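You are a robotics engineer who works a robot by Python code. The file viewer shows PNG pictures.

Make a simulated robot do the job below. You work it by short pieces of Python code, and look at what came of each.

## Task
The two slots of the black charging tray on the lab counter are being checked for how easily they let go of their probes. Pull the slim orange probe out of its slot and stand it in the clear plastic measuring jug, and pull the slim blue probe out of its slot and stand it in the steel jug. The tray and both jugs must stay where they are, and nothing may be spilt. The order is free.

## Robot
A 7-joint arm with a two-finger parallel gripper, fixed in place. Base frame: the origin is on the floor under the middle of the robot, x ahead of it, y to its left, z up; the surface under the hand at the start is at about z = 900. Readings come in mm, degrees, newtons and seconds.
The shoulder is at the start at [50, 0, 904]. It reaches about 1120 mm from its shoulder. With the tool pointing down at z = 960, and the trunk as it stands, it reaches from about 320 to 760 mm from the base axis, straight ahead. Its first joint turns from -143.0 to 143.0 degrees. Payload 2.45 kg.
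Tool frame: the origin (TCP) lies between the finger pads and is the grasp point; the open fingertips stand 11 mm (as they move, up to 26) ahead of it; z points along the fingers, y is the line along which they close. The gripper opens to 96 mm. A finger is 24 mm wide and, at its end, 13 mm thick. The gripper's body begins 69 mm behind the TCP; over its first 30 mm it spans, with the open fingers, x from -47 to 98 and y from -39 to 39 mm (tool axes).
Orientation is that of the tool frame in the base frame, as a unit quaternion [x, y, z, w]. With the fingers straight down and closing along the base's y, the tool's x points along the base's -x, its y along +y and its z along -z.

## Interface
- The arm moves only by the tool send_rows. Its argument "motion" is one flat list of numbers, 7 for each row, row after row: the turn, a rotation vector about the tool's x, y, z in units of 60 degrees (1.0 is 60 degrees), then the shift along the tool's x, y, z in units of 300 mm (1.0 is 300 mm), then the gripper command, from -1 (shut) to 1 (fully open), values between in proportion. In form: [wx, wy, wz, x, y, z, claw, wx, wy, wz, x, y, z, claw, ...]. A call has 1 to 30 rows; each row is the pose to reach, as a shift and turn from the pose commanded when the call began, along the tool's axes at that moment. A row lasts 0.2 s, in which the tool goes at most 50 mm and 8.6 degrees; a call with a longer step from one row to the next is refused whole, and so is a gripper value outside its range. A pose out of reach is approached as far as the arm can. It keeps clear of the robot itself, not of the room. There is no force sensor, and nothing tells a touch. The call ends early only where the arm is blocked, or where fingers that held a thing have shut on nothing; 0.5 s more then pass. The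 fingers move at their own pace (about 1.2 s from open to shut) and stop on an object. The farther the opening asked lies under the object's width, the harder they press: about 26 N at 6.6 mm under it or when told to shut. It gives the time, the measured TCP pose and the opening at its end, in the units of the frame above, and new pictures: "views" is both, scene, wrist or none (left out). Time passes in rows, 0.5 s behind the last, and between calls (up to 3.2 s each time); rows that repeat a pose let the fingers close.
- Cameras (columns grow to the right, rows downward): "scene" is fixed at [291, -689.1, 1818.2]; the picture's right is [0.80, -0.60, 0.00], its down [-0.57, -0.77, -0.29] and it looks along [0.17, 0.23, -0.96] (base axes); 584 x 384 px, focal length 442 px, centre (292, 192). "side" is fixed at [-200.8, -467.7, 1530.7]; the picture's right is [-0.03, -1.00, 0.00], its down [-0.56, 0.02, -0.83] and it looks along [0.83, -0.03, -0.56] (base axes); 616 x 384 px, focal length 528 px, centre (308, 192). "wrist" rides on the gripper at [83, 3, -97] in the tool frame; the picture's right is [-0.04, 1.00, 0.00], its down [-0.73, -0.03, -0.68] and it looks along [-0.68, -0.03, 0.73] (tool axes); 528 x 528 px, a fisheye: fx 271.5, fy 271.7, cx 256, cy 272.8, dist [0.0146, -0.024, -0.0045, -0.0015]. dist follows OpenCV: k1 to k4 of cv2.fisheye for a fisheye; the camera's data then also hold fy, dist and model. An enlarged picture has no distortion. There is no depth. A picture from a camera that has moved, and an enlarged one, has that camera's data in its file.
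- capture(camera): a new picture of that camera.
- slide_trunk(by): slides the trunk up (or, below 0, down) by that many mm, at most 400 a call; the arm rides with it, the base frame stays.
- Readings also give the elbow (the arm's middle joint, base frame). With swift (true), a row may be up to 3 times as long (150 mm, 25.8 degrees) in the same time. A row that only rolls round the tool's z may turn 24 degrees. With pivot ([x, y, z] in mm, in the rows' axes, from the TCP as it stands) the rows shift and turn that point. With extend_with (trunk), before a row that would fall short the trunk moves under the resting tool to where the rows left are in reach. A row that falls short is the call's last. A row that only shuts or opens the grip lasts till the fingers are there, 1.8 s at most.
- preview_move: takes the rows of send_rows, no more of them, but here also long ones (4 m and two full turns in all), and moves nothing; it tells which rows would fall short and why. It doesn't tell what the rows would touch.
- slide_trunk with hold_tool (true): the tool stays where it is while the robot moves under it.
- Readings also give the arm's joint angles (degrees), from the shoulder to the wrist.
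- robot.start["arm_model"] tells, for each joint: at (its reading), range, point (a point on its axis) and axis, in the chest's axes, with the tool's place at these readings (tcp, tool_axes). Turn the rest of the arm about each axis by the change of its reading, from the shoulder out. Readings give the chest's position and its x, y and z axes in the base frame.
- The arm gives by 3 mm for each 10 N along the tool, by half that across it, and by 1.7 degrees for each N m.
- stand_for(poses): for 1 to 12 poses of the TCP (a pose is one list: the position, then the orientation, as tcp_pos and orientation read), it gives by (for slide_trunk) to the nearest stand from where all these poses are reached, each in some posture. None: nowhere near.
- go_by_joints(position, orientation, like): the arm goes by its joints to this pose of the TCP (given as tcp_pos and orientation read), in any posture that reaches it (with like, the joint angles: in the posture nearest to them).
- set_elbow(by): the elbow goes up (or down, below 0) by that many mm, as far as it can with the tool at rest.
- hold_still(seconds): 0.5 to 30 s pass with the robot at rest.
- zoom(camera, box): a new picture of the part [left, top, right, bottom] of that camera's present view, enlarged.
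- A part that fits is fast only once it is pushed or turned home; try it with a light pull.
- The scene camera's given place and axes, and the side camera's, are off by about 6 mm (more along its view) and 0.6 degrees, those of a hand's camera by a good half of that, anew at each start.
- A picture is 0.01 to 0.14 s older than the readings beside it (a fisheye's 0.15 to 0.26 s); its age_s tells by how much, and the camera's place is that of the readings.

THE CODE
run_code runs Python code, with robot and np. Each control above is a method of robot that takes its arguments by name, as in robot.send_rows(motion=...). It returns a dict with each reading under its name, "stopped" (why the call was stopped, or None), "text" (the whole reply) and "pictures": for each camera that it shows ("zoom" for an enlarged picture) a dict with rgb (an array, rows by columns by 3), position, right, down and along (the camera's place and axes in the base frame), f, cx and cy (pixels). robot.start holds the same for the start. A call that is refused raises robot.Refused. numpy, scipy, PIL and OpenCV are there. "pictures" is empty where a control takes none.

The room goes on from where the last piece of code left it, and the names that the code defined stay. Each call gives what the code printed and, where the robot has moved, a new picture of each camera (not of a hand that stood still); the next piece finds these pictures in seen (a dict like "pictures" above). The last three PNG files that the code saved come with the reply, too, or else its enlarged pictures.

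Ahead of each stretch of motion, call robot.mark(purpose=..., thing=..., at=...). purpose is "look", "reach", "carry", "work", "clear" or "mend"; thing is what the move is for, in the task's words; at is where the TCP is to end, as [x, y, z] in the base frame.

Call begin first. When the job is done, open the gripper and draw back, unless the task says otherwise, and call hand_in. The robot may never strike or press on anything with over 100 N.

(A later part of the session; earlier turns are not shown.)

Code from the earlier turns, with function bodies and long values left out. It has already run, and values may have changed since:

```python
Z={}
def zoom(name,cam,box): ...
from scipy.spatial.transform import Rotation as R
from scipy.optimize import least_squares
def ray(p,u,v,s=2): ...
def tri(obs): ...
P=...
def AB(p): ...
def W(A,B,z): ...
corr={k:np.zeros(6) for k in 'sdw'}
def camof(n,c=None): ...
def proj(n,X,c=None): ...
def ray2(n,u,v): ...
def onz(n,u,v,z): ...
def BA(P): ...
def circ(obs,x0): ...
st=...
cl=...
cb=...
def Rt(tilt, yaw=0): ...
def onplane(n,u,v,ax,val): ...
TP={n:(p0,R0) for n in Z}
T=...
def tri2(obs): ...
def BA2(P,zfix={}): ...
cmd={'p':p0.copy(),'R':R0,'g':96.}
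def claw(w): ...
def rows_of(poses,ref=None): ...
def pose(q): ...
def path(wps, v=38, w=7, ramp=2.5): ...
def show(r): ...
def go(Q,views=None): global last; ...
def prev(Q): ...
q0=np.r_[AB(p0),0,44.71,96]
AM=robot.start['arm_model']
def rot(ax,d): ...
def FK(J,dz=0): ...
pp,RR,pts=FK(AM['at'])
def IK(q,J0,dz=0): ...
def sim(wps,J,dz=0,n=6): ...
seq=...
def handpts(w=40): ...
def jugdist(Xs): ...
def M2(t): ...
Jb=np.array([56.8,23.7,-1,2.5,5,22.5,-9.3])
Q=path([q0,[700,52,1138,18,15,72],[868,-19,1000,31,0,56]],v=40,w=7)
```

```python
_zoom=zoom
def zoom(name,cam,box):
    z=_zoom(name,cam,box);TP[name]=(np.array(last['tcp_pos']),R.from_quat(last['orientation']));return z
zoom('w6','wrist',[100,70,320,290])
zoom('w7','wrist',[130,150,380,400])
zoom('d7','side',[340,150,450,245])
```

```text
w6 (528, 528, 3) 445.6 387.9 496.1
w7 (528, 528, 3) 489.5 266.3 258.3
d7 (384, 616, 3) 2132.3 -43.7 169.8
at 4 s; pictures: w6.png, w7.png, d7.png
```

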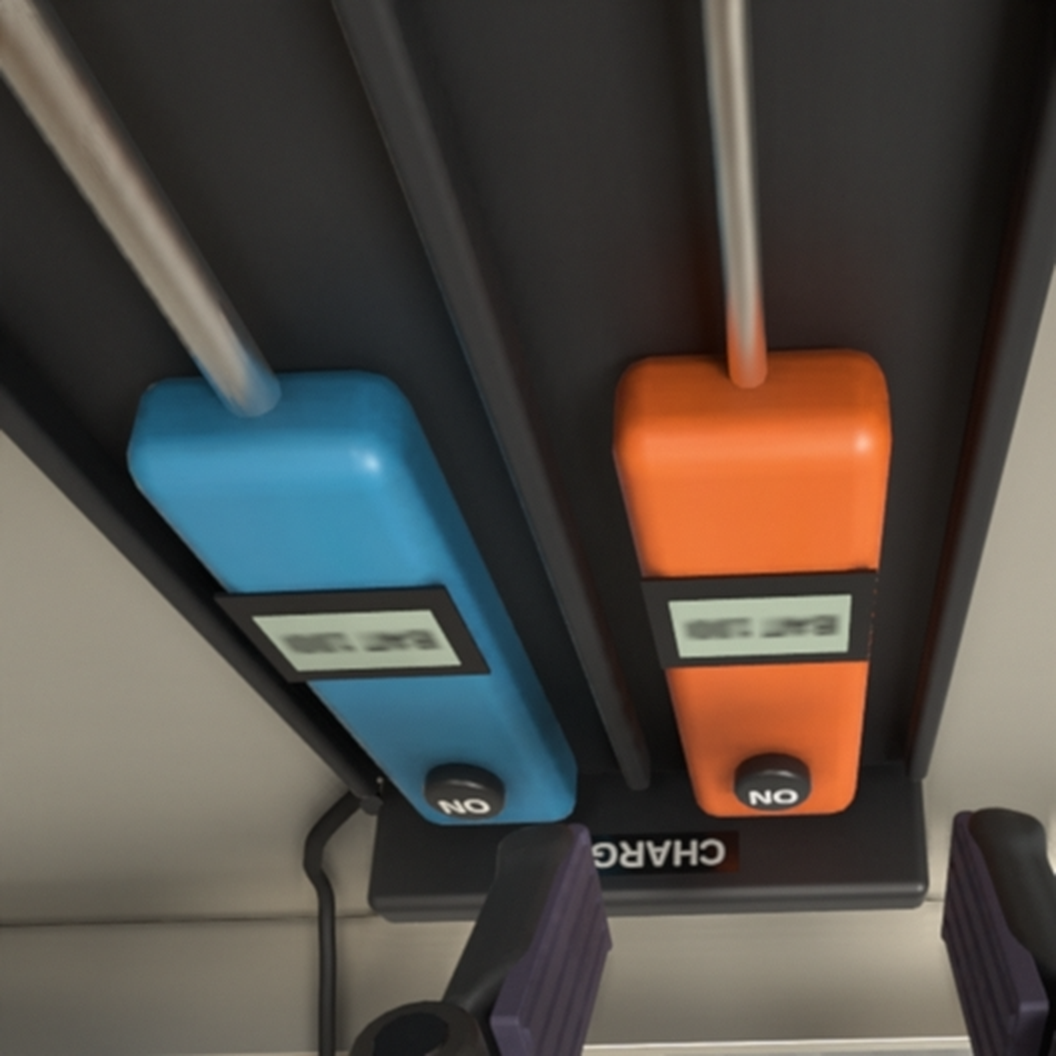

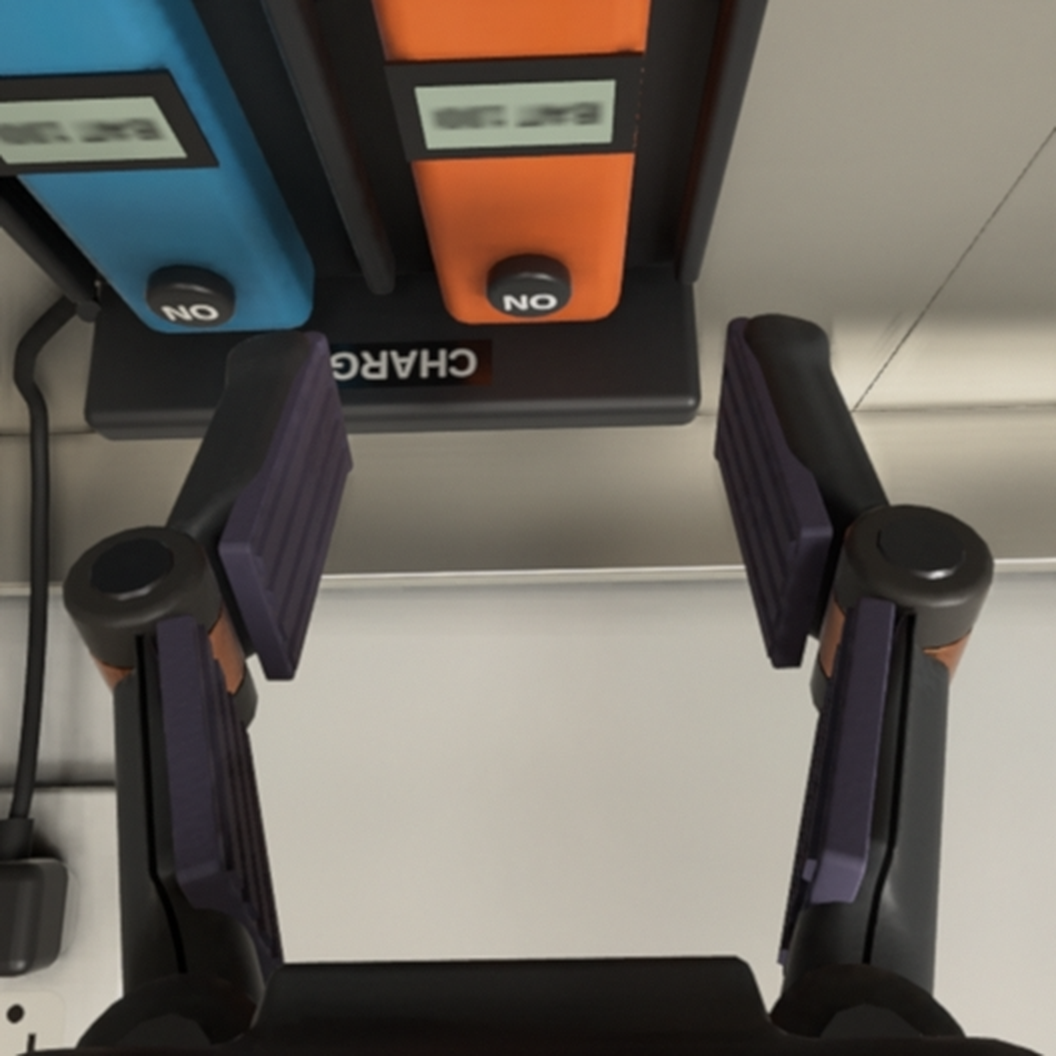

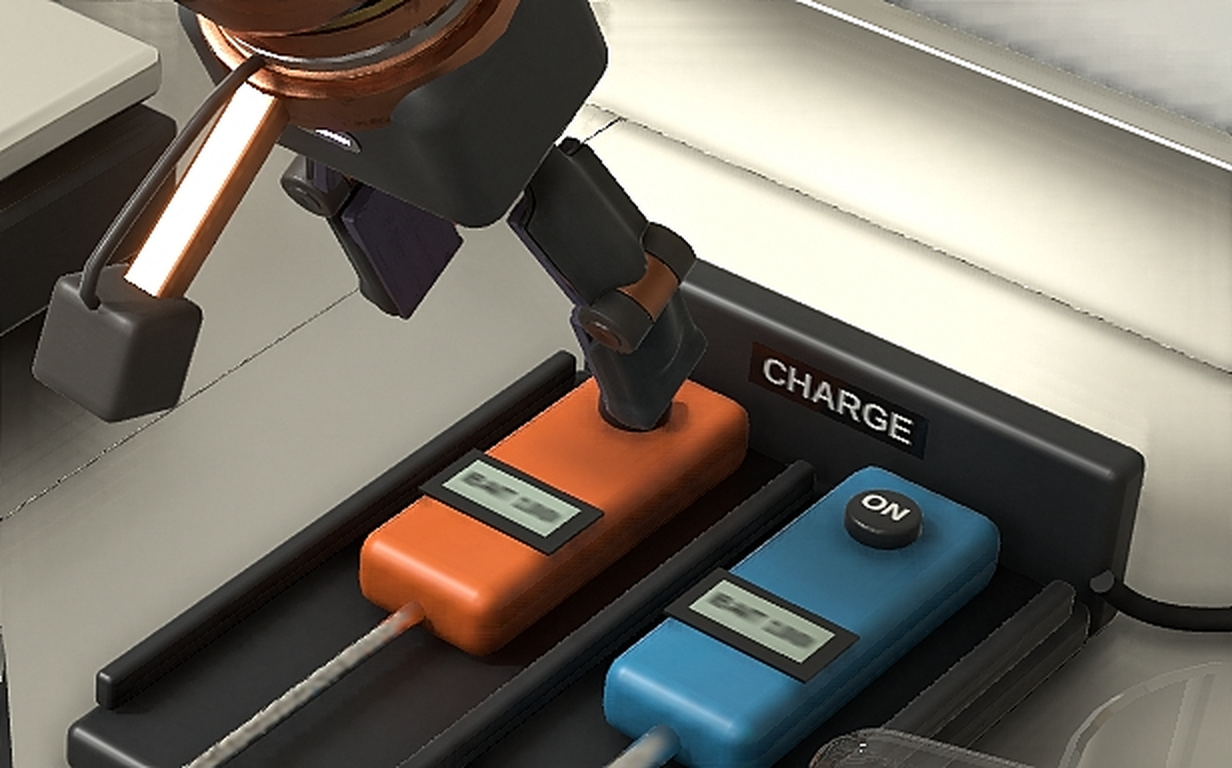

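```python
for k,uv in dict(oBL=(640,579),oTL=(878,569),oTR=(869,660),oBR=(664,668),bBL=(214,595),bTL=(445,585),bTR=(492,673),bBR=(291,682),oON=(773,797),bON=(464,806)).items():
    P[k]=P[k][:3]+[('w6',*uv)]
P['obase']=[('s2',220,171),('d2',190,490),('w1',718,582),('w6',748,374)]
P['bbase']=[('s2',191,528),('d2',524,658),('w1',458,458),('w6',254,396)]
e=20.1
T.update({'2tn-':(lambda g:[g[0],-28,g[1]+g[8]],[('w7',326,336)]),
'2tf-':(lambda g:[-g[0],-28,g[1]+g[8]],[('w7',353,465)]),
'2rn-':(lambda g:[g[2],-g[7]+e,g[3]+g[8]],[('w7',250,548)]),
'2rf-':(lambda g:[-g[2],-g[7]+e,g[3]+g[8]],[('w7',294,677)]),
'2tn+':(lambda g:[g[0],28,g[1]+g[8]],[('w7',728,323),('d7',408,318)]),
'2tf+':(lambda g:[-g[0],28,g[1]+g[8]],[('w7',715,453),('d7',463,240)]),
'2rn+':(lambda g:[g[2],g[7]-20.1,g[3]+g[8]],[('w7',801,535)]),
'2rf+':(lambda g:[-g[2],g[7]-20.1,g[3]+g[8]],[('w7',773,665)]),
'2k-':(lambda g:[g[4],-g[5]+20.1,g[6]+g[8]],[('w7',132,566),('d7',603,333)]),
'2k+':(lambda g:[g[4],g[5]-20.1,g[6]+g[8]],[('w7',921,540),('d7',303,192)])})
T['2rn-']=(lambda g:[g[2],-g[7]+20.1,g[3]+g[8]],T['2rn-'][1]);T['2rf-']=(lambda g:[-g[2],-g[7]+20.1,g[3]+g[8]],T['2rf-'][1])
g0=np.array([11.5,10.7,10,-33,12,62,-36,48.1,11]);gs=np.array([.5,.5,3,5,3,5,5,1,5])
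def BA2(P,zfix={}):
    keys=list(P);X0=np.concatenate([tri(P[k])[0] for k in keys]);m=18+len(g0)
    def res(x):
        cs={k:x[6*i:6*i+6] for i,k in enumerate('sdw')};r=[];g=x[18:m]
        for k,sg in zip('sdw',(1,1,.55)):
            r+=list(cs[k]/(np.array([4,4,7,.4,.4,.4])*sg))
        r+=list((g-g0)/gs)
        for k,(fn,obs) in T.items():
            for n,u,v in obs:
                Xw=TP[n][0]+TP[n][1].apply(fn(g)); r+=list((proj(n,Xw,cs[n[0]])-[u,v])/(4 if n[0]=='w' else 3))
        for i,k in enumerate(keys):
            X=x[m+3*i:m+3+3*i]
            for n,u,v in P[k]: r+=list((proj(n,X,cs[n[0]])-[u,v])/3)
            if k in zfix: r.append((X[2]-zfix[k][0])/zfix[k][1])
        return np.array(r)
    s=least_squares(res,np.concatenate([np.zeros(18),g0,X0]))
    for i,k in enumerate('sdw'): corr[k]=s.x[6*i:6*i+6]
    print('cost',s.cost,len(s.fun),{k:np.round(v,2).tolist() for k,v in corr.items()},s.x[18:m])
    return {k:s.x[m+3*i:m+3+3*i] for i,k in enumerate(keys)}
X=BA2(P)
for k,v in X.items(): print(k,AB(v))
cs_,e=circ(st,[450,-450,1050,45]);print('steel rim',cs_,e,AB(cs_[:3]))
cc_,e=circ(cl,[370,-710,1040,50]);print('clear rim',cc_,e,AB(cc_[:3]))
cb_,e=circ(cb,[370,-710,905,50]);print('clear floor',cb_,e,AB(cb_[:3]))
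print('orange sides',AB(onz('w6',613,440,926)),AB(onz('w6',891,440,926)))
print(AB(FK(last['joint angles'])[0]))
```

```text
cost 175.89546905479847 209 {'s': [-1.0, 0.92, -2.18, -0.03, 0.08, 0.0], 'd': [2.69, 0.76, -1.46, -0.11, -0.43, 0.17], 'w': [2.93, -2.52, -0.82, -0.05, 0.12, -0.24]} [ 11.9  10.4  11.3 -31.8  12.6  61.7 -35.3  49.8  12.6]
oTL [868.    1.2 930.5]
oTR [890.7   1.  930.8]
oBR [890.3 -37.3 931.1]
oBL [867.8 -37.3 930.9]
bTL [867.7 -69.9 930.9]
bTR [890.2 -69.9 931.2]
bBR [ 889.8 -108.1  931.6]
bBL [ 867.2 -108.2  931.5]
oON [929.3 -18.2 936.9]
bON [929.  -88.8 937.1]
otip [732.8 -18.  918.3]
btip [732.5 -88.8 918.6]
rail0 [774.3  18.4 919.3]
rail1 [774.6 -53.3 920.1]
rail2 [ 773.7 -124.9  920.4]
seam [481.4  97.9 898. ]
obase [843.4 -18.  917.4]
bbase [843.2 -89.1 918.3]
steel rim [ 437.  -454.9 1027.8   45.9] 0.8826994697561332 [ 630.6  -15.8 1027.8]
clear rim [ 374.7 -737.5 1029.    47.7] 0.9624411155110053 [ 785.1 -260.5 1029. ]
clear floor [ 375.2 -739.2  899.9   49. ] 0.6771286949916373 [ 786.7 -261.3  899.9]
orange sides [845.9 -37.4 926. ] [847.7   2.4 926. ]
[ 868.5  -18.6 1000.8]
at 4 s; pictures: none, as the robot has not moved
```

```python
for k,obs in P.items(): print(k,[(n,(proj(n,X[k])-[u,v]).round(1).tolist()) for n,u,v in obs])
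g=np.array([11.9,10.4,11.3,-31.8,12.6,61.7,-35.3,49.8,12.6])
for k,(fn,obs) in T.items(): print(k,[(n,(proj(n,TP[n][0]+TP[n][1].apply(fn(g)))-[u,v]).round(1).tolist()) for n,u,v in obs])
for n in ('w1','w6'):
    p,Rr=TP[n];print(n,Rr.inv().apply(Z[n]['position']-p),np.round(Rr.inv().apply(Z[n]['along']),4).tolist(),np.round(Rr.inv().apply(Z[n]['right']),4).tolist())
```

```text
oTL [('s2', [-0.4, 0.1]), ('d2', [-1.1, -1.4]), ('w1', [4.5, 0.9]), ('w6', [-3.9, 0.6])]
oTR [('s2', [1.7, 0.0]), ('d2', [-3.5, -0.3]), ('w1', [1.3, 1.5]), ('w6', [-4.3, -0.3])]
oBR [('s2', [1.0, -1.3]), ('d2', [0.4, -2.4]), ('w1', [1.2, -1.8]), ('w6', [-2.3, -1.9])]
oBL [('s2', [-0.3, -0.1]), ('d2', [0.8, -1.2]), ('w1', [0.7, -3.0]), ('w6', [0.5, 0.3])]
bTL [('s2', [-0.5, -0.4]), ('d2', [0.5, 0.6]), ('w1', [0.6, 0.4]), ('w6', [-0.2, 0.7])]
bTR [('s2', [0.5, 0.5]), ('d2', [-0.5, -0.7]), ('w1', [0.6, 0.9]), ('w6', [-1.0, -0.8])]
bBR [('s2', [0.2, 0.3]), ('d2', [0.4, -2.5]), ('w1', [-1.3, -0.8]), ('w6', [0.7, -3.0])]
bBL [('s2', [-1.3, 0.1]), ('d2', [0.6, -0.5]), ('w1', [-1.3, -2.0]), ('w6', [2.0, 0.0])]
oON [('s2', [1.0, -0.8]), ('d2', [-0.6, -2.5]), ('w1', [-1.5, 0.2]), ('w6', [-1.8, -4.2])]
bON [('s2', [0.9, -0.9]), ('d2', [-0.1, -1.6]), ('w1', [-3.5, -0.9]), ('w6', [1.1, -4.2])]
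otip [('s3', [0.0, 0.0]), ('d5', [-0.0, -0.0])]
btip [('s1', [-0.2, -0.5]), ('d5', [0.2, 0.1])]
rail0 [('s1', [-0.1, -0.0]), ('d5', [-1.6, 3.7]), ('w1', [-3.1, 6.8])]
rail1 [('s1', [-0.5, -1.4]), ('d5', [0.8, 0.2])]
rail2 [('s1', [-0.2, -0.8]), ('d5', [0.4, 0.1])]
seam [('s3', [0.1, -0.1]), ('w2', [-0.0, -0.2])]
obase [('s2', [-0.5, 1.0]), ('d2', [1.3, -1.8]), ('w1', [1.5, 4.2]), ('w6', [-0.8, -2.0])]
bbase [('s2', [-1.9, 2.8]), ('d2', [-0.9, -0.3]), ('w1', [-0.8, 2.2]), ('w6', [1.4, -0.1])]
tn- [('w4', [11.6, -2.6])]
tf- [('w4', [7.5, -2.7])]
rn- [('w4', [12.9, -2.4])]
rf- [('w4', [3.3, -1.3])]
tn+ [('w5', [5.9, 3.5]), ('d6', [1.2, -3.2])]
tf+ [('w5', [6.2, 3.3]), ('d6', [0.3, -2.6])]
rn+ [('w5', [13.6, -0.3])]
rf+ [('w5', [8.0, 2.5]), ('d6', [-1.5, -2.4])]
k- [('w4', [13.2, -1.7]), ('d6', [0.4, 2.6]), ('s5', [-0.0, 0.8])]
k+ [('w5', [13.6, 2.5]), ('d6', [-1.2, 1.2])]
2tn- [('w7', [-14.7, -1.6])]
2tf- [('w7', [-13.1, -0.4])]
2rn- [('w7', [-17.9, 0.8])]
2rf- [('w7', [-17.8, 0.2])]
2tn+ [('w7', [-17.0, -0.4]), ('d7', [-0.3, 2.7])]
2tf+ [('w7', [-17.5, 2.2]), ('d7', [0.8, 2.1])]
2rn+ [('w7', [-23.3, 0.6])]
2rf+ [('w7', [-19.8, 2.3])]
2k- [('w7', [-21.4, -0.1]), ('d7', [1.7, 4.2])]
2k+ [('w7', [-20.5, 7.2]), ('d7', [1.7, 7.7])]
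w1 [ 82.9   0.2 -96.5] [-0.6766, -0.0286, 0.7358] [-0.0418, 0.9992, 0.0005]
w6 [ 83.2   3.  -96.5] [-0.6781, -0.0279, 0.7344] [-0.0402, 0.9991, 0.0009]
at 4 s; pictures: none, as the robot has not moved
```

```python
p,Rr=TP['w6'];HE={k:Rr.inv().apply(Z['w6'][k]) for k in ('right','down','along')};HEp=np.array([83.1,3,-96.5])
p,Rr=TP['w1'];HE={k:(HE[k]+Rr.inv().apply(Z['w1'][k]))/2 for k in HE}
def fixw(n):
    p,Rr=TP[n];Z[n]=dict(Z[n]);Z[n]['position']=p+Rr.apply(HEp)
    for k in HE: Z[n][k]=Rr.apply(HE[k])
for n in Z:
    if n[0]=='w': fixw(n)
def zoom(name,cam,box):
    z=_zoom(name,cam,box);TP[name]=(np.array(last['tcp_pos']),R.from_quat(last['orientation']))
    if cam=='wrist':
        print('given cam',TP[name][1].inv().apply(z['position']-TP[name][0]));fixw(name)
    return z
X=BA2(P)
for k,v in X.items(): print(k,AB(v))
cs_,e=circ(st,[450,-450,1050,45]);print('steel rim',cs_,e,AB(cs_[:3]))
cc_,e=circ(cl,[370,-710,1040,50]);print('clear rim',cc_,e,AB(cc_[:3]))
cb_,e=circ(cb,[370,-710,905,50]);print('clear floor',cb_,e,AB(cb_[:3]))
print('orange sides',AB(onz('w6',613,440,926)),AB(onz('w6',891,440,926)))
```

```text
cost 26.901376614493817 209 {'s': [-1.14, 0.58, -1.5, -0.08, 0.02, 0.19], 'd': [0.93, 0.55, -1.72, -0.13, -0.31, 0.2], 'w': [1.39, -2.35, -0.43, -0.01, -0.17, -0.08]} [ 11.8  10.5  11.3 -31.8  12.6  61.6 -35.3  49.7  12.6]
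oTL [866.4  -0.7 931.9]
oTR [889.1  -0.9 932.2]
oBR [888.6 -39.1 932.3]
oBL [866.2 -38.9 932.2]
bTL [866.1 -71.4 932. ]
bTR [888.5 -71.5 932.4]
bBR [ 888.1 -109.6  932.6]
bBL [ 865.6 -109.5  932.5]
oON [927.5 -20.1 938.1]
bON [927.1 -90.5 938.2]
otip [731.7 -19.2 919.3]
btip [731.2 -89.8 919.8]
rail0 [773.2  17.1 920.2]
rail1 [773.3 -54.6 921.2]
rail2 [ 772.2 -126.   921.6]
seam [480.9  97.8 898. ]
obase [842.1 -19.7 918.9]
bbase [841.9 -90.3 919.3]
steel rim [ 436.2 -454.7 1028.2   45.9] 1.0154913346391297 [ 629.9  -16.4 1028.2]
clear rim [ 372.9 -736.8 1030.    47.6] 0.880008847715132 [ 783.4 -261.3 1030. ]
clear floor [ 373.2 -738.4  901.4   48.8] 0.7228648896126657 [ 784.7 -262.3  901.4]
orange sides [845.8 -39.4 926. ] [848.    0.4 926. ]
at 4 s; pictures: none, as the robot has not moved
```

```python
qg=np.array([891,-20.1,948.2,31,0,51])
Q=path([cmd['q'],qg],v=22,ramp=2)
Q=np.vstack([Q,np.r_[qg[:5],0]]);print(Q)
r=go(Q)
zoom('w8','wrist',[150,130,370,350])
zoom('d8','side',[345,175,449,250])
```

```text
[[869.9 -19.1 995.7  31.    0.   55.6]
 [875.7 -19.4 982.7  31.    0.   54.3]
 [883.3 -19.7 965.5  31.    0.   52.7]
 [889.1 -20.  952.5  31.    0.   51.4]
 [891.  -20.1 948.2  31.    0.   51. ]
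 [891.  -20.1 948.2  31.    0.    0. ]]
t 6.0 stopped None AB [891.8 -22.4 952.2] cmd [891.  -20.1 948.2] rot err [ 0.3 -0.1 -0.2] grip 40.0 J [52.4, 25.9, -2.1, 1.3, 2.6, 22.0, -4.0] elbow [ 528.5   -8.1 1172.8] chest [-0.8, 0.9, 988.7]
w8 (528, 528, 3) 553.6 252.9 349.8
given cam [ 82.3   2.1 -95.5]
d8 (384, 616, 3) 2700.9 -147.7 87.0
at 6 s; pictures: scene, wrist, side, w8.png, d8.png
```

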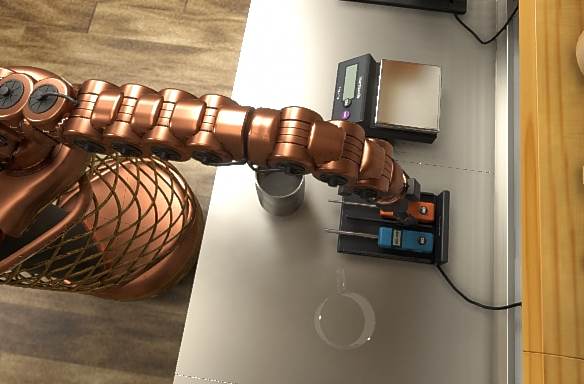

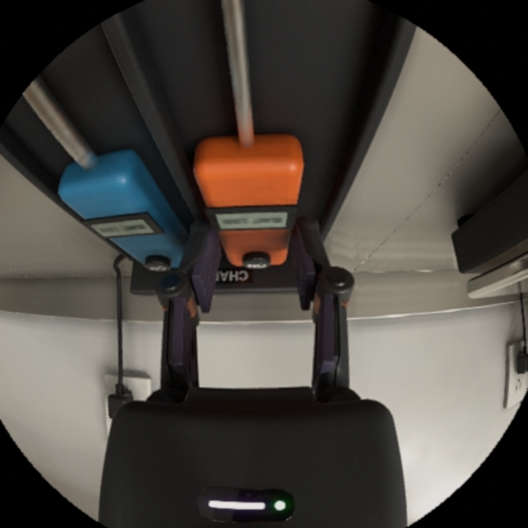

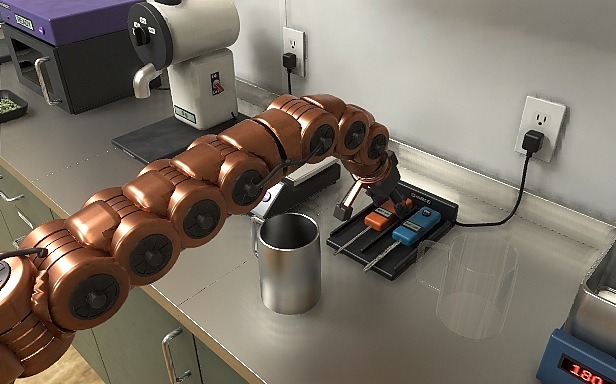

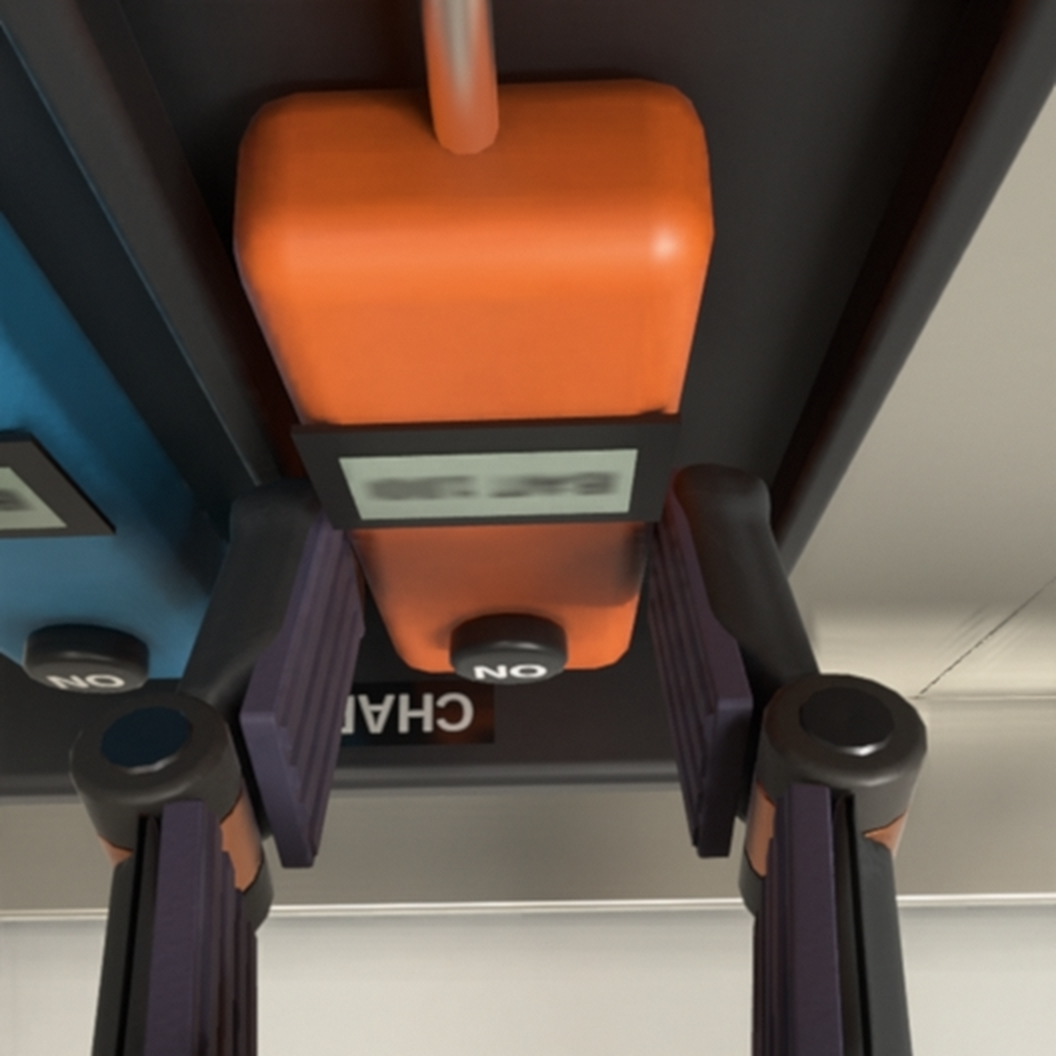

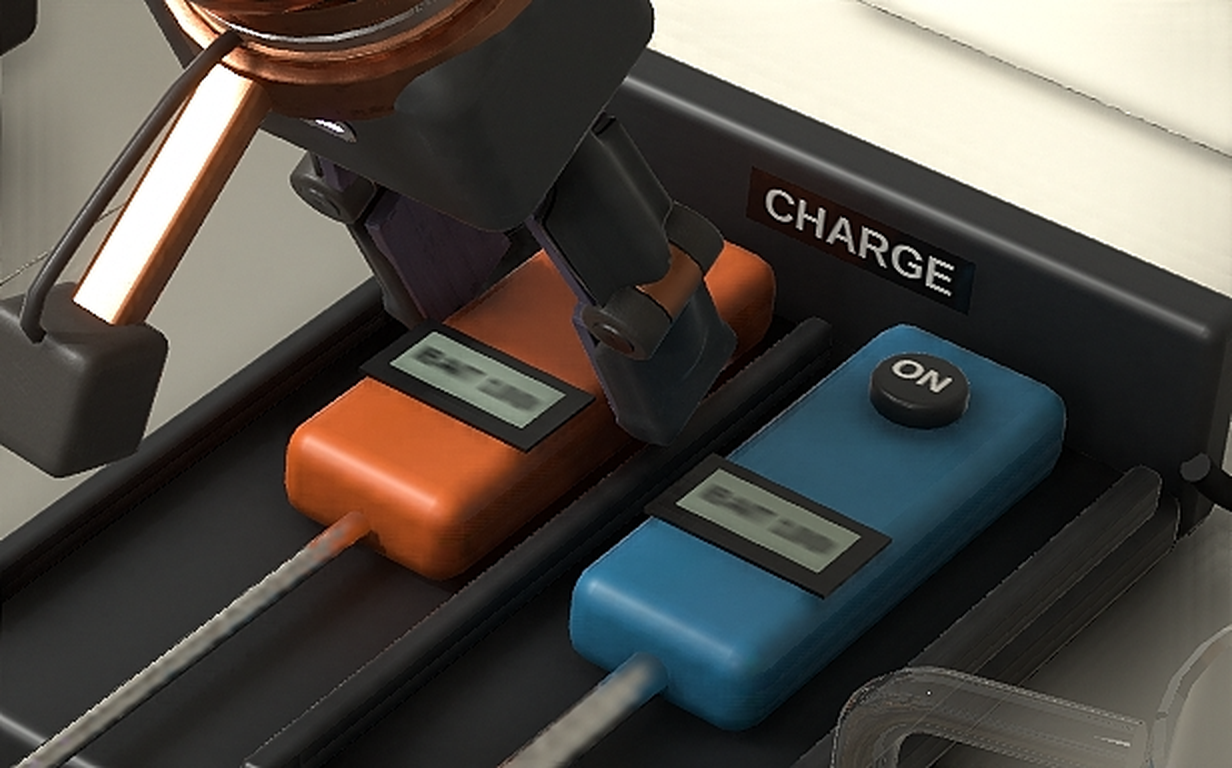

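```python
for k,o in dict(oTL=[('w8',680,414),('d8',360,366)],oTR=[('w8',659,521),('d8',430,318)],oBR=[('w8',333,529),('d8',595,396)],oBL=[('w8',291,427),('d8',529,450)],bTL=[('w8',31,432),('d8',645,509)],bTR=[('w8',117,534),('d8',717,454)],kn=[('w8',146,736),('d8',611,331)],tipn=[('w8',328,503),('d8',640,432)]).items():
    x,e=tri2(o);print(k,AB(x),e, AB(X[k]) if k in X else '')
for k,uv in dict(bTL=(645,509),bTR=(717,454),bBR=(892,540),bBL=(823,596),bON=(921,376)).items(): print(k,AB(onz('d8',*uv,X[k][2]))-AB(X[k]))
print(last['text']);print(AB(FK(last['joint angles'])[0]))
zoom('s6','scene',[365,190,462,260])
zoom('w9','wrist',[170,200,250,280])
zoom('w10','wrist',[270,195,350,275])
```

```text
oTL [867.3  -3.6 932.3] [0.1, 0.1] [866.4  -0.7 931.9]
oTR [888.1  -4.1 933.4] [0.7, 0.7] [889.1  -0.9 932.2]
oBR [888.4 -42.1 933.4] [0.4, 0.4] [888.6 -39.1 932.3]
oBL [867.5 -42.3 932.3] [0.2, 0.2] [866.2 -38.9 932.2]
bTL [866.9 -68.4 932.4] [0.1, 0.1] [866.1 -71.4 932. ]
bTR [889.8 -68.4 932.7] [0.5, 0.5] [888.5 -71.5 932.4]
kn [870.3 -55.3 963.5] [0.2, 0.2] 
tipn [899.4 -45.8 922.9] [2.0, 2.0] 
bTL [1.2 3.2 0. ]
bTR [0.9 2.9 0. ]
bBR [0.9 3.1 0. ]
bBL [1.5 3.3 0. ]
bON [1.  3.7 0. ]
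clock: 6.0
tcp_pos: [618.0, -643.3, 952.2]
orientation: [0.365, 0.891, -0.105, 0.247]
grip_width: 40.0
joint angles: [52.4, 25.9, -2.1, 1.3, 2.6, 22.0, -4.0]
elbow: [369.9, -377.5, 1172.8]
joints allow a turn about the tool's z of: [180.0, -170.0]
trunk travel left (down, up): [-564.0, 76.0]
chest position: [-0.8, 0.9, 988.7]
chest axes: [[1.0, 0.0001, 0.0003], [-0.0001, 1.0, -0.0002], [-0.0003, 0.0002, 1.0]]
[891.5 -22.4 949.5]
s6 (384, 584, 3) 2422.0 -374.5 11.0
w9 (528, 528, 3) 1682.2 564.7 479.9
given cam [ 82.3   2.1 -95.5]
w10 (528, 528, 3) 1654.0 -85.6 510.5
given cam [ 82.3   2.1 -95.5]
at 6 s; pictures: s6.png, w9.png, w10.png
```

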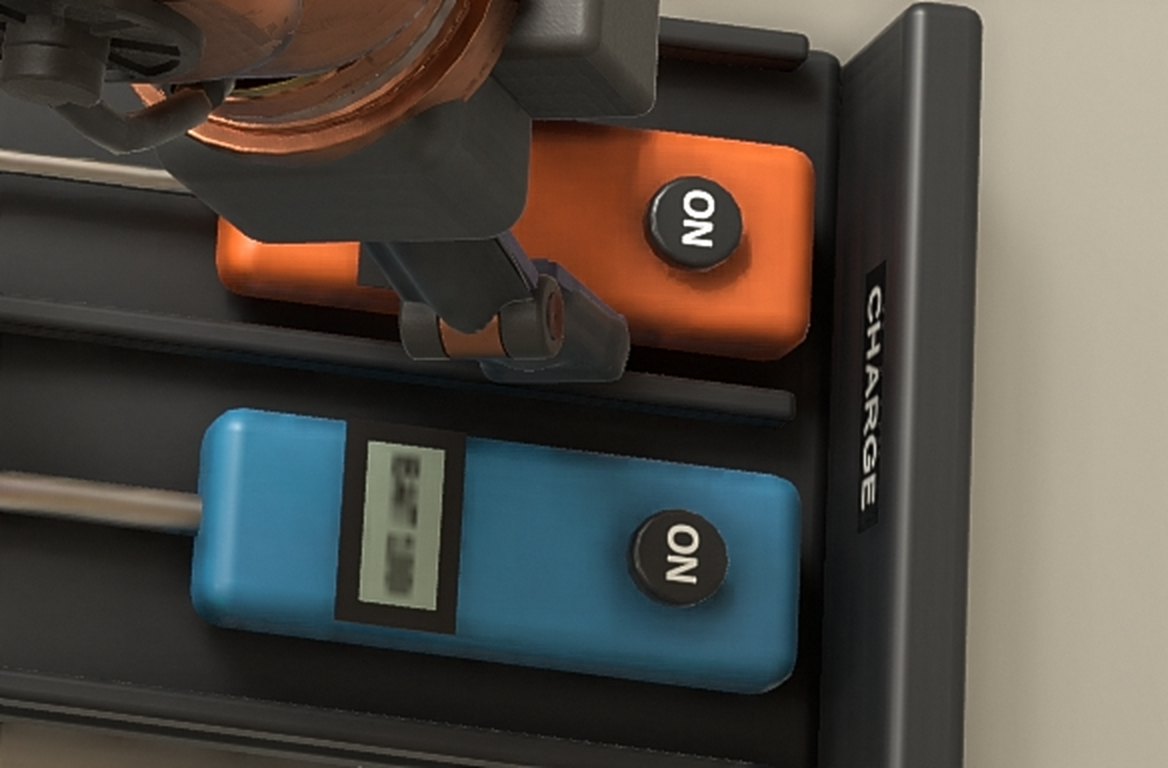

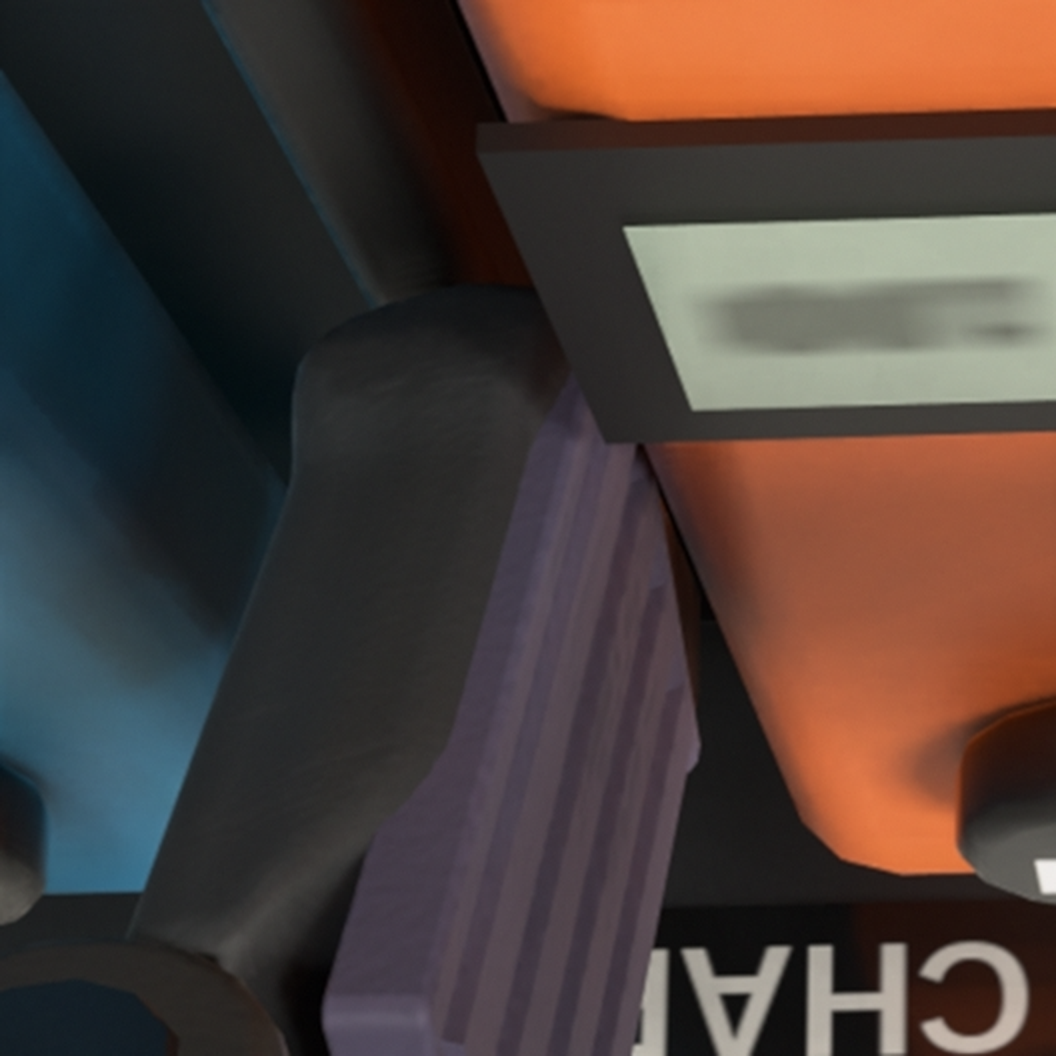

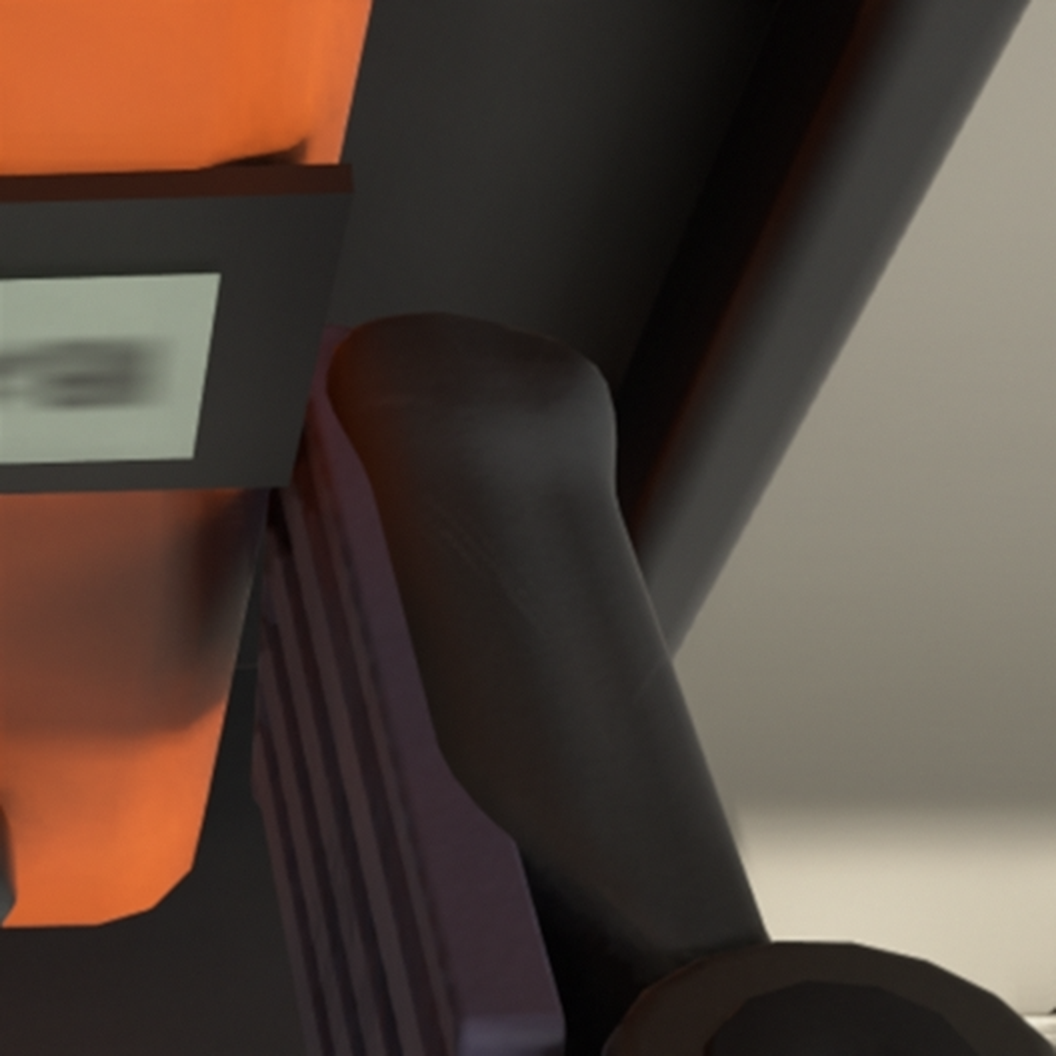

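```python
robot.mark(purpose='work',thing='slim orange probe',at=W(876,-21,978).tolist())
Q=np.array([[891,-20.8,951,31,0,0],[890.5,-21,956,31,0,0],[887,-21,963,31,0,0],[881.5,-21,971,31,0,0],[877.5,-21,976,31,0,0],[876,-21,978,31,0,0]])
r=go(Q)
zoom('w11','wrist',[150,130,370,350])
zoom('d9','side',[320,170,470,290])
```

```text
t 7.6 stopped None AB [876.6 -21.3 977.2] cmd [876. -21. 978.] rot err [-0.1 -0.1 -0.2] grip 40.0 J [52.3, 23.6, -2.0, 3.7, 3.6, 21.1, -4.4] elbow [ 513.8   -6.3 1211. ] chest [-0.5, 0.7, 988.7]
w11 (528, 528, 3) 553.6 252.9 349.8
given cam [ 81.1   3.  -95.7]
d9 (384, 616, 3) 1688.1 29.6 70.4
at 8 s; pictures: scene, wrist, side, w11.png, d9.png
```

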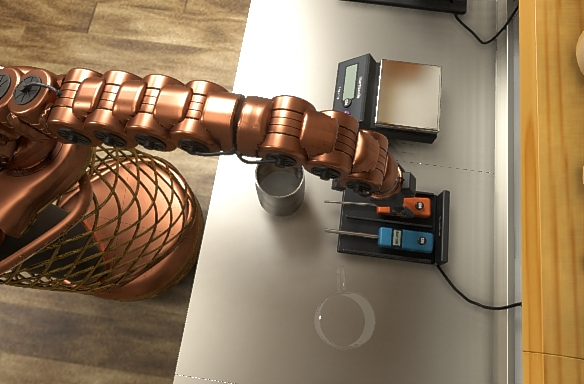

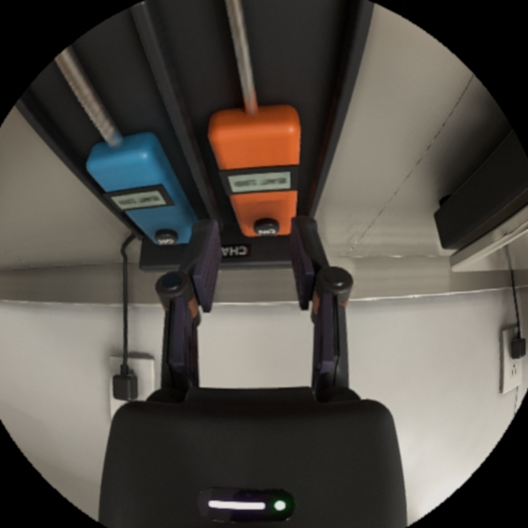

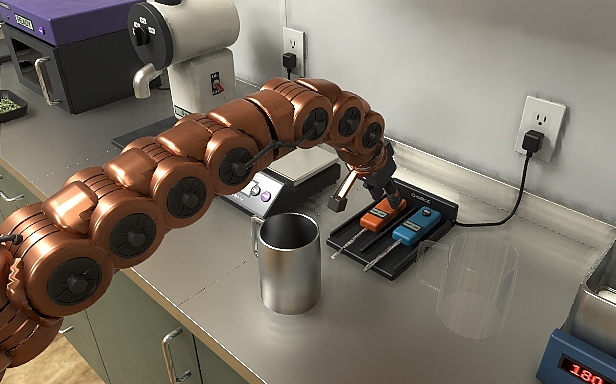

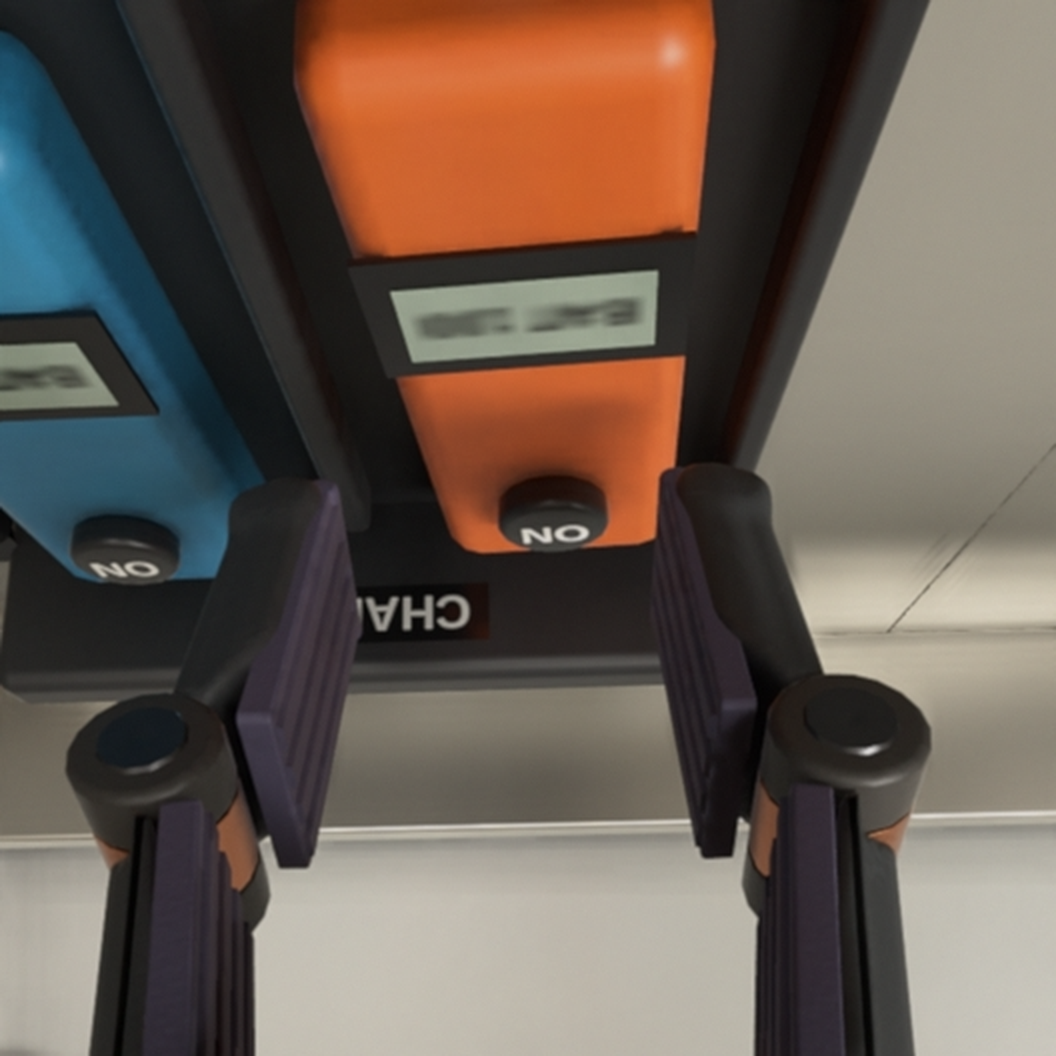

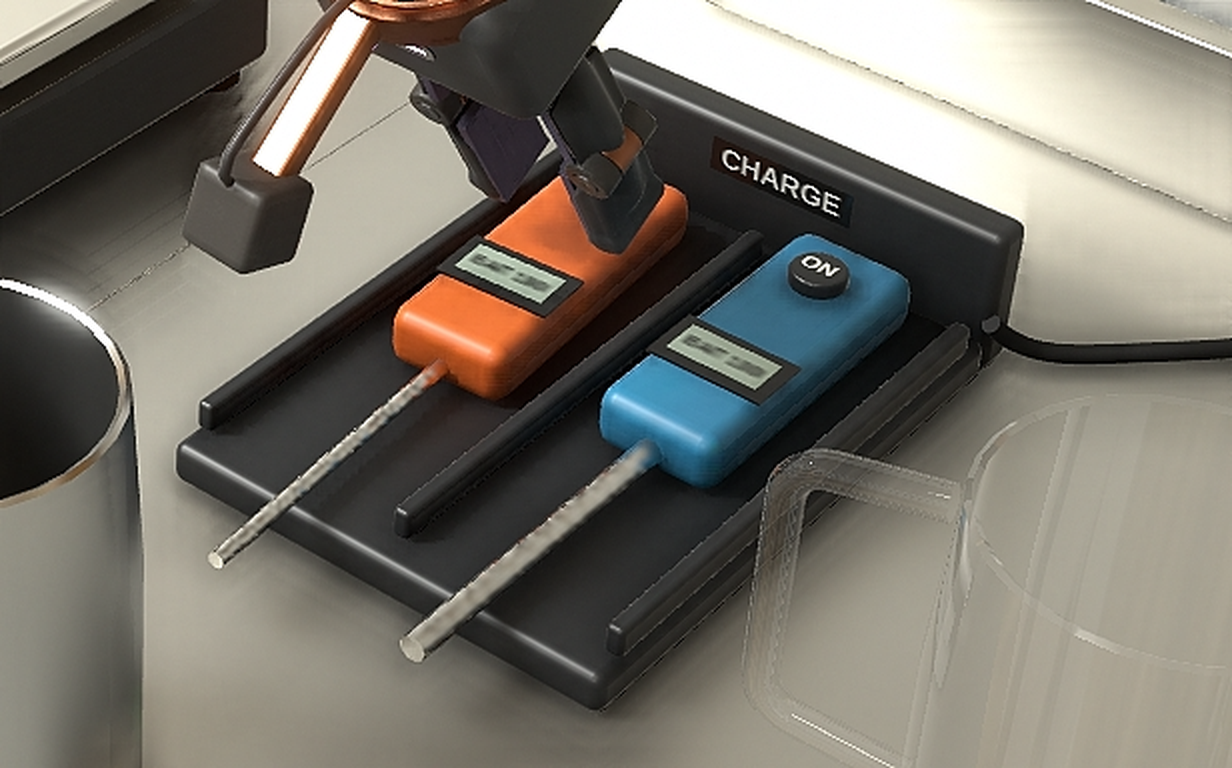

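```python
print(last['text'])
c=robot.capture(camera='wrist');print(c['text'],{k:v for k,v in c.items() if k not in('pictures','text')})
for k,o in dict(oTL=[('w11',697,233),('d9',437,268)],oTR=[('w11',689,355),('d9',477,236)],oBR=[('w11',388,377),('d9',584,283)],oBL=[('w11',349,264),('d9',545,318)],base=[('d9',437,371),('w11',0,0)]).items():
    x,e=tri2(o);print(k,AB(x),e)
print(AB(onz('d9',216,559,919.5)),AB(onz('d9',412,648,919.8)))
zoom('w12','wrist',[130,80,380,330])
zoom('s7','scene',[315,170,465,280])
```

```text
clock: 7.6
tcp_pos: [608.0, -631.8, 977.2]
orientation: [0.365, 0.892, -0.102, 0.248]
grip_width: 40.0
joint angles: [52.3, 23.6, -2.0, 3.7, 3.6, 21.1, -4.4]
elbow: [360.7, -365.9, 1211.0]
joints allow a turn about the tool's z of: [180.0, -170.0]
trunk travel left (down, up): [-564.0, 76.0]
chest position: [-0.5, 0.7, 988.7]
chest axes: [[1.0, 0.0, 0.0], [0.0, 1.0, 0.0001], [0.0, -0.0001, 1.0]]
taken {'stopped': None, 'taken': ''}
oTL [859.    2.  931.1] [0.1, 0.1]
oTR [881.    3.6 931.3] [0.6, 0.6]
oBR [881.5 -35.7 932.8] [0.5, 0.5]
oBL [860.1 -37.1 932.1] [0.2, 0.2]
base [799.  -45.8 956.3] [4.4, 4.4]
[724.6 -26.8 919.5] [732.5 -88.3 919.8]
w12 (528, 528, 3) 426.7 266.4 418.5
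given cam [ 81.1   2.9 -95.4]
s7 (384, 584, 3) 1541.2 -50.1 76.8
at 8 s; pictures: w12.png, s7.png
```

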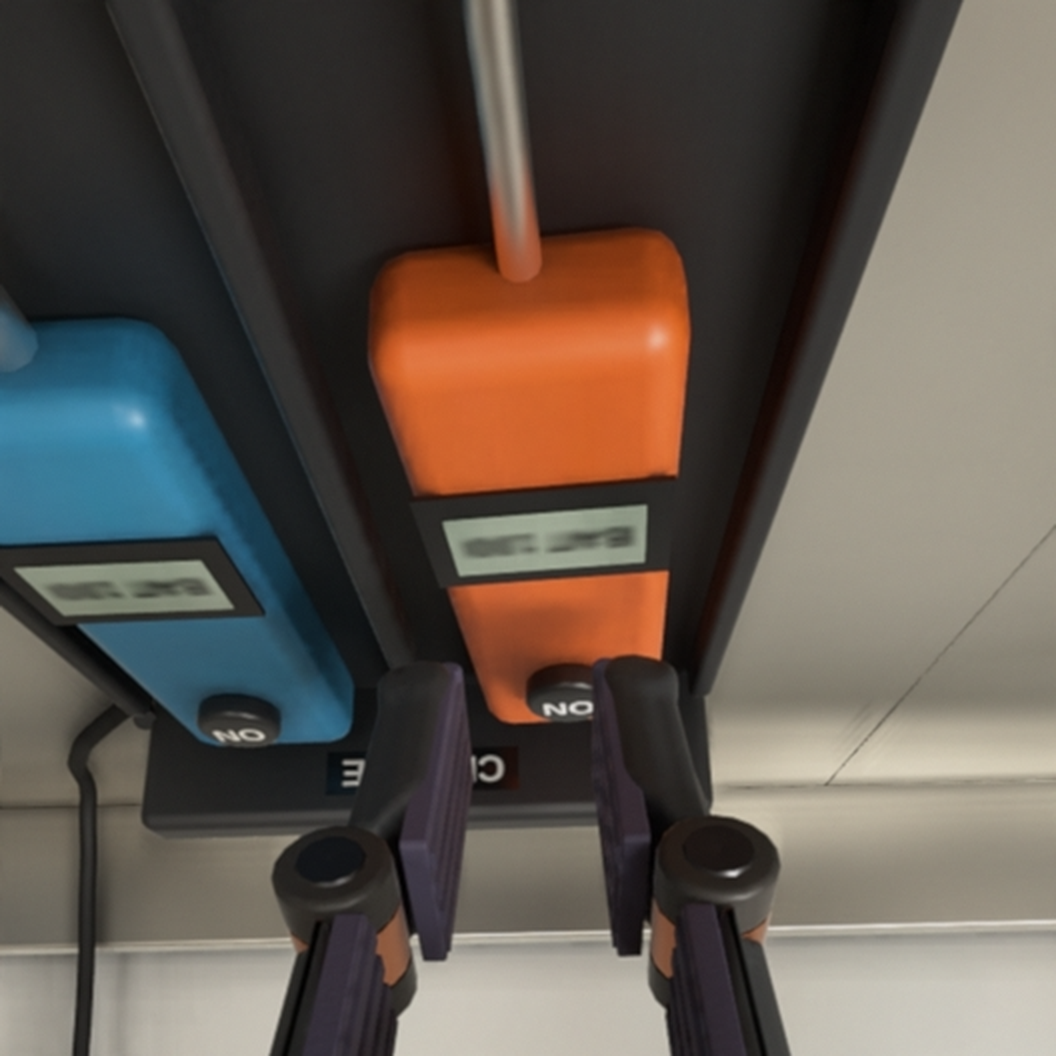

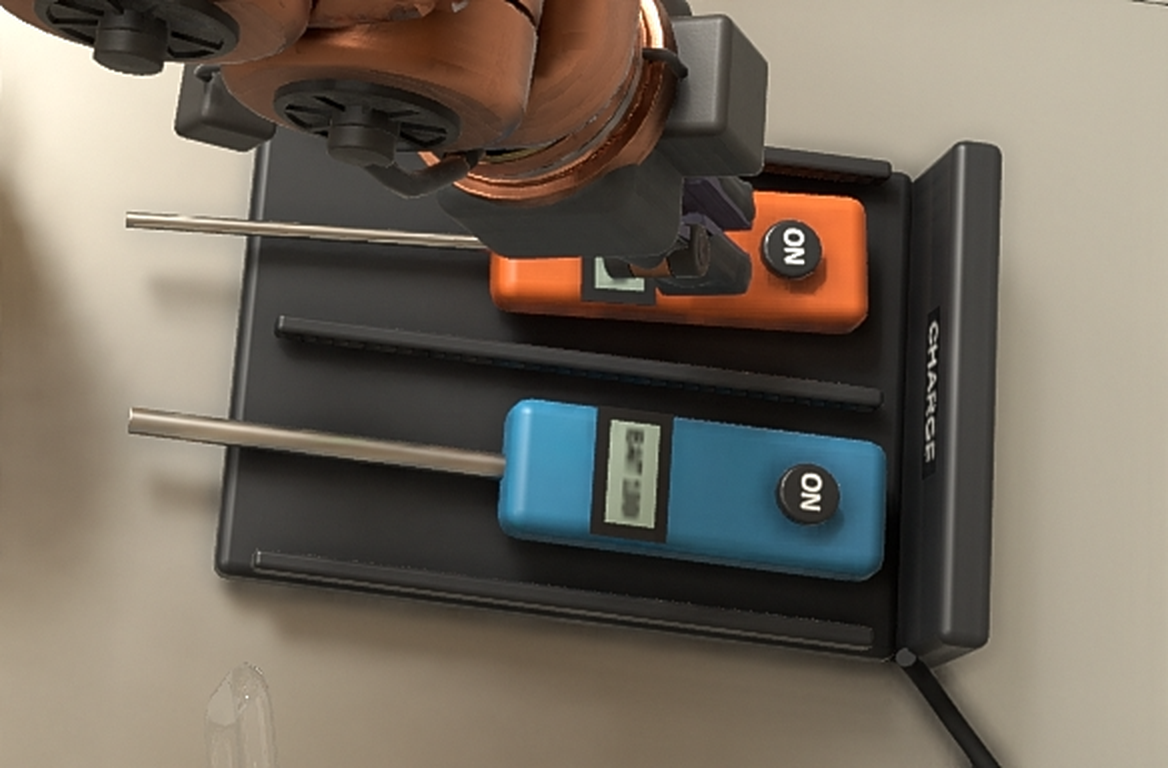

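```python
zoom('w13','wrist',[130,80,380,330])
zoom('s8','scene',[365,190,462,260])
zoom('d10','side',[345,175,449,250])
```

```text
w13 (528, 528, 3) 426.7 266.4 418.5
given cam [ 81.1   2.9 -95.4]
s8 (384, 584, 3) 2422.0 -374.5 11.0
d10 (384, 616, 3) 2700.9 -147.7 87.0
at 8 s; pictures: w13.png, s8.png, d10.png
```

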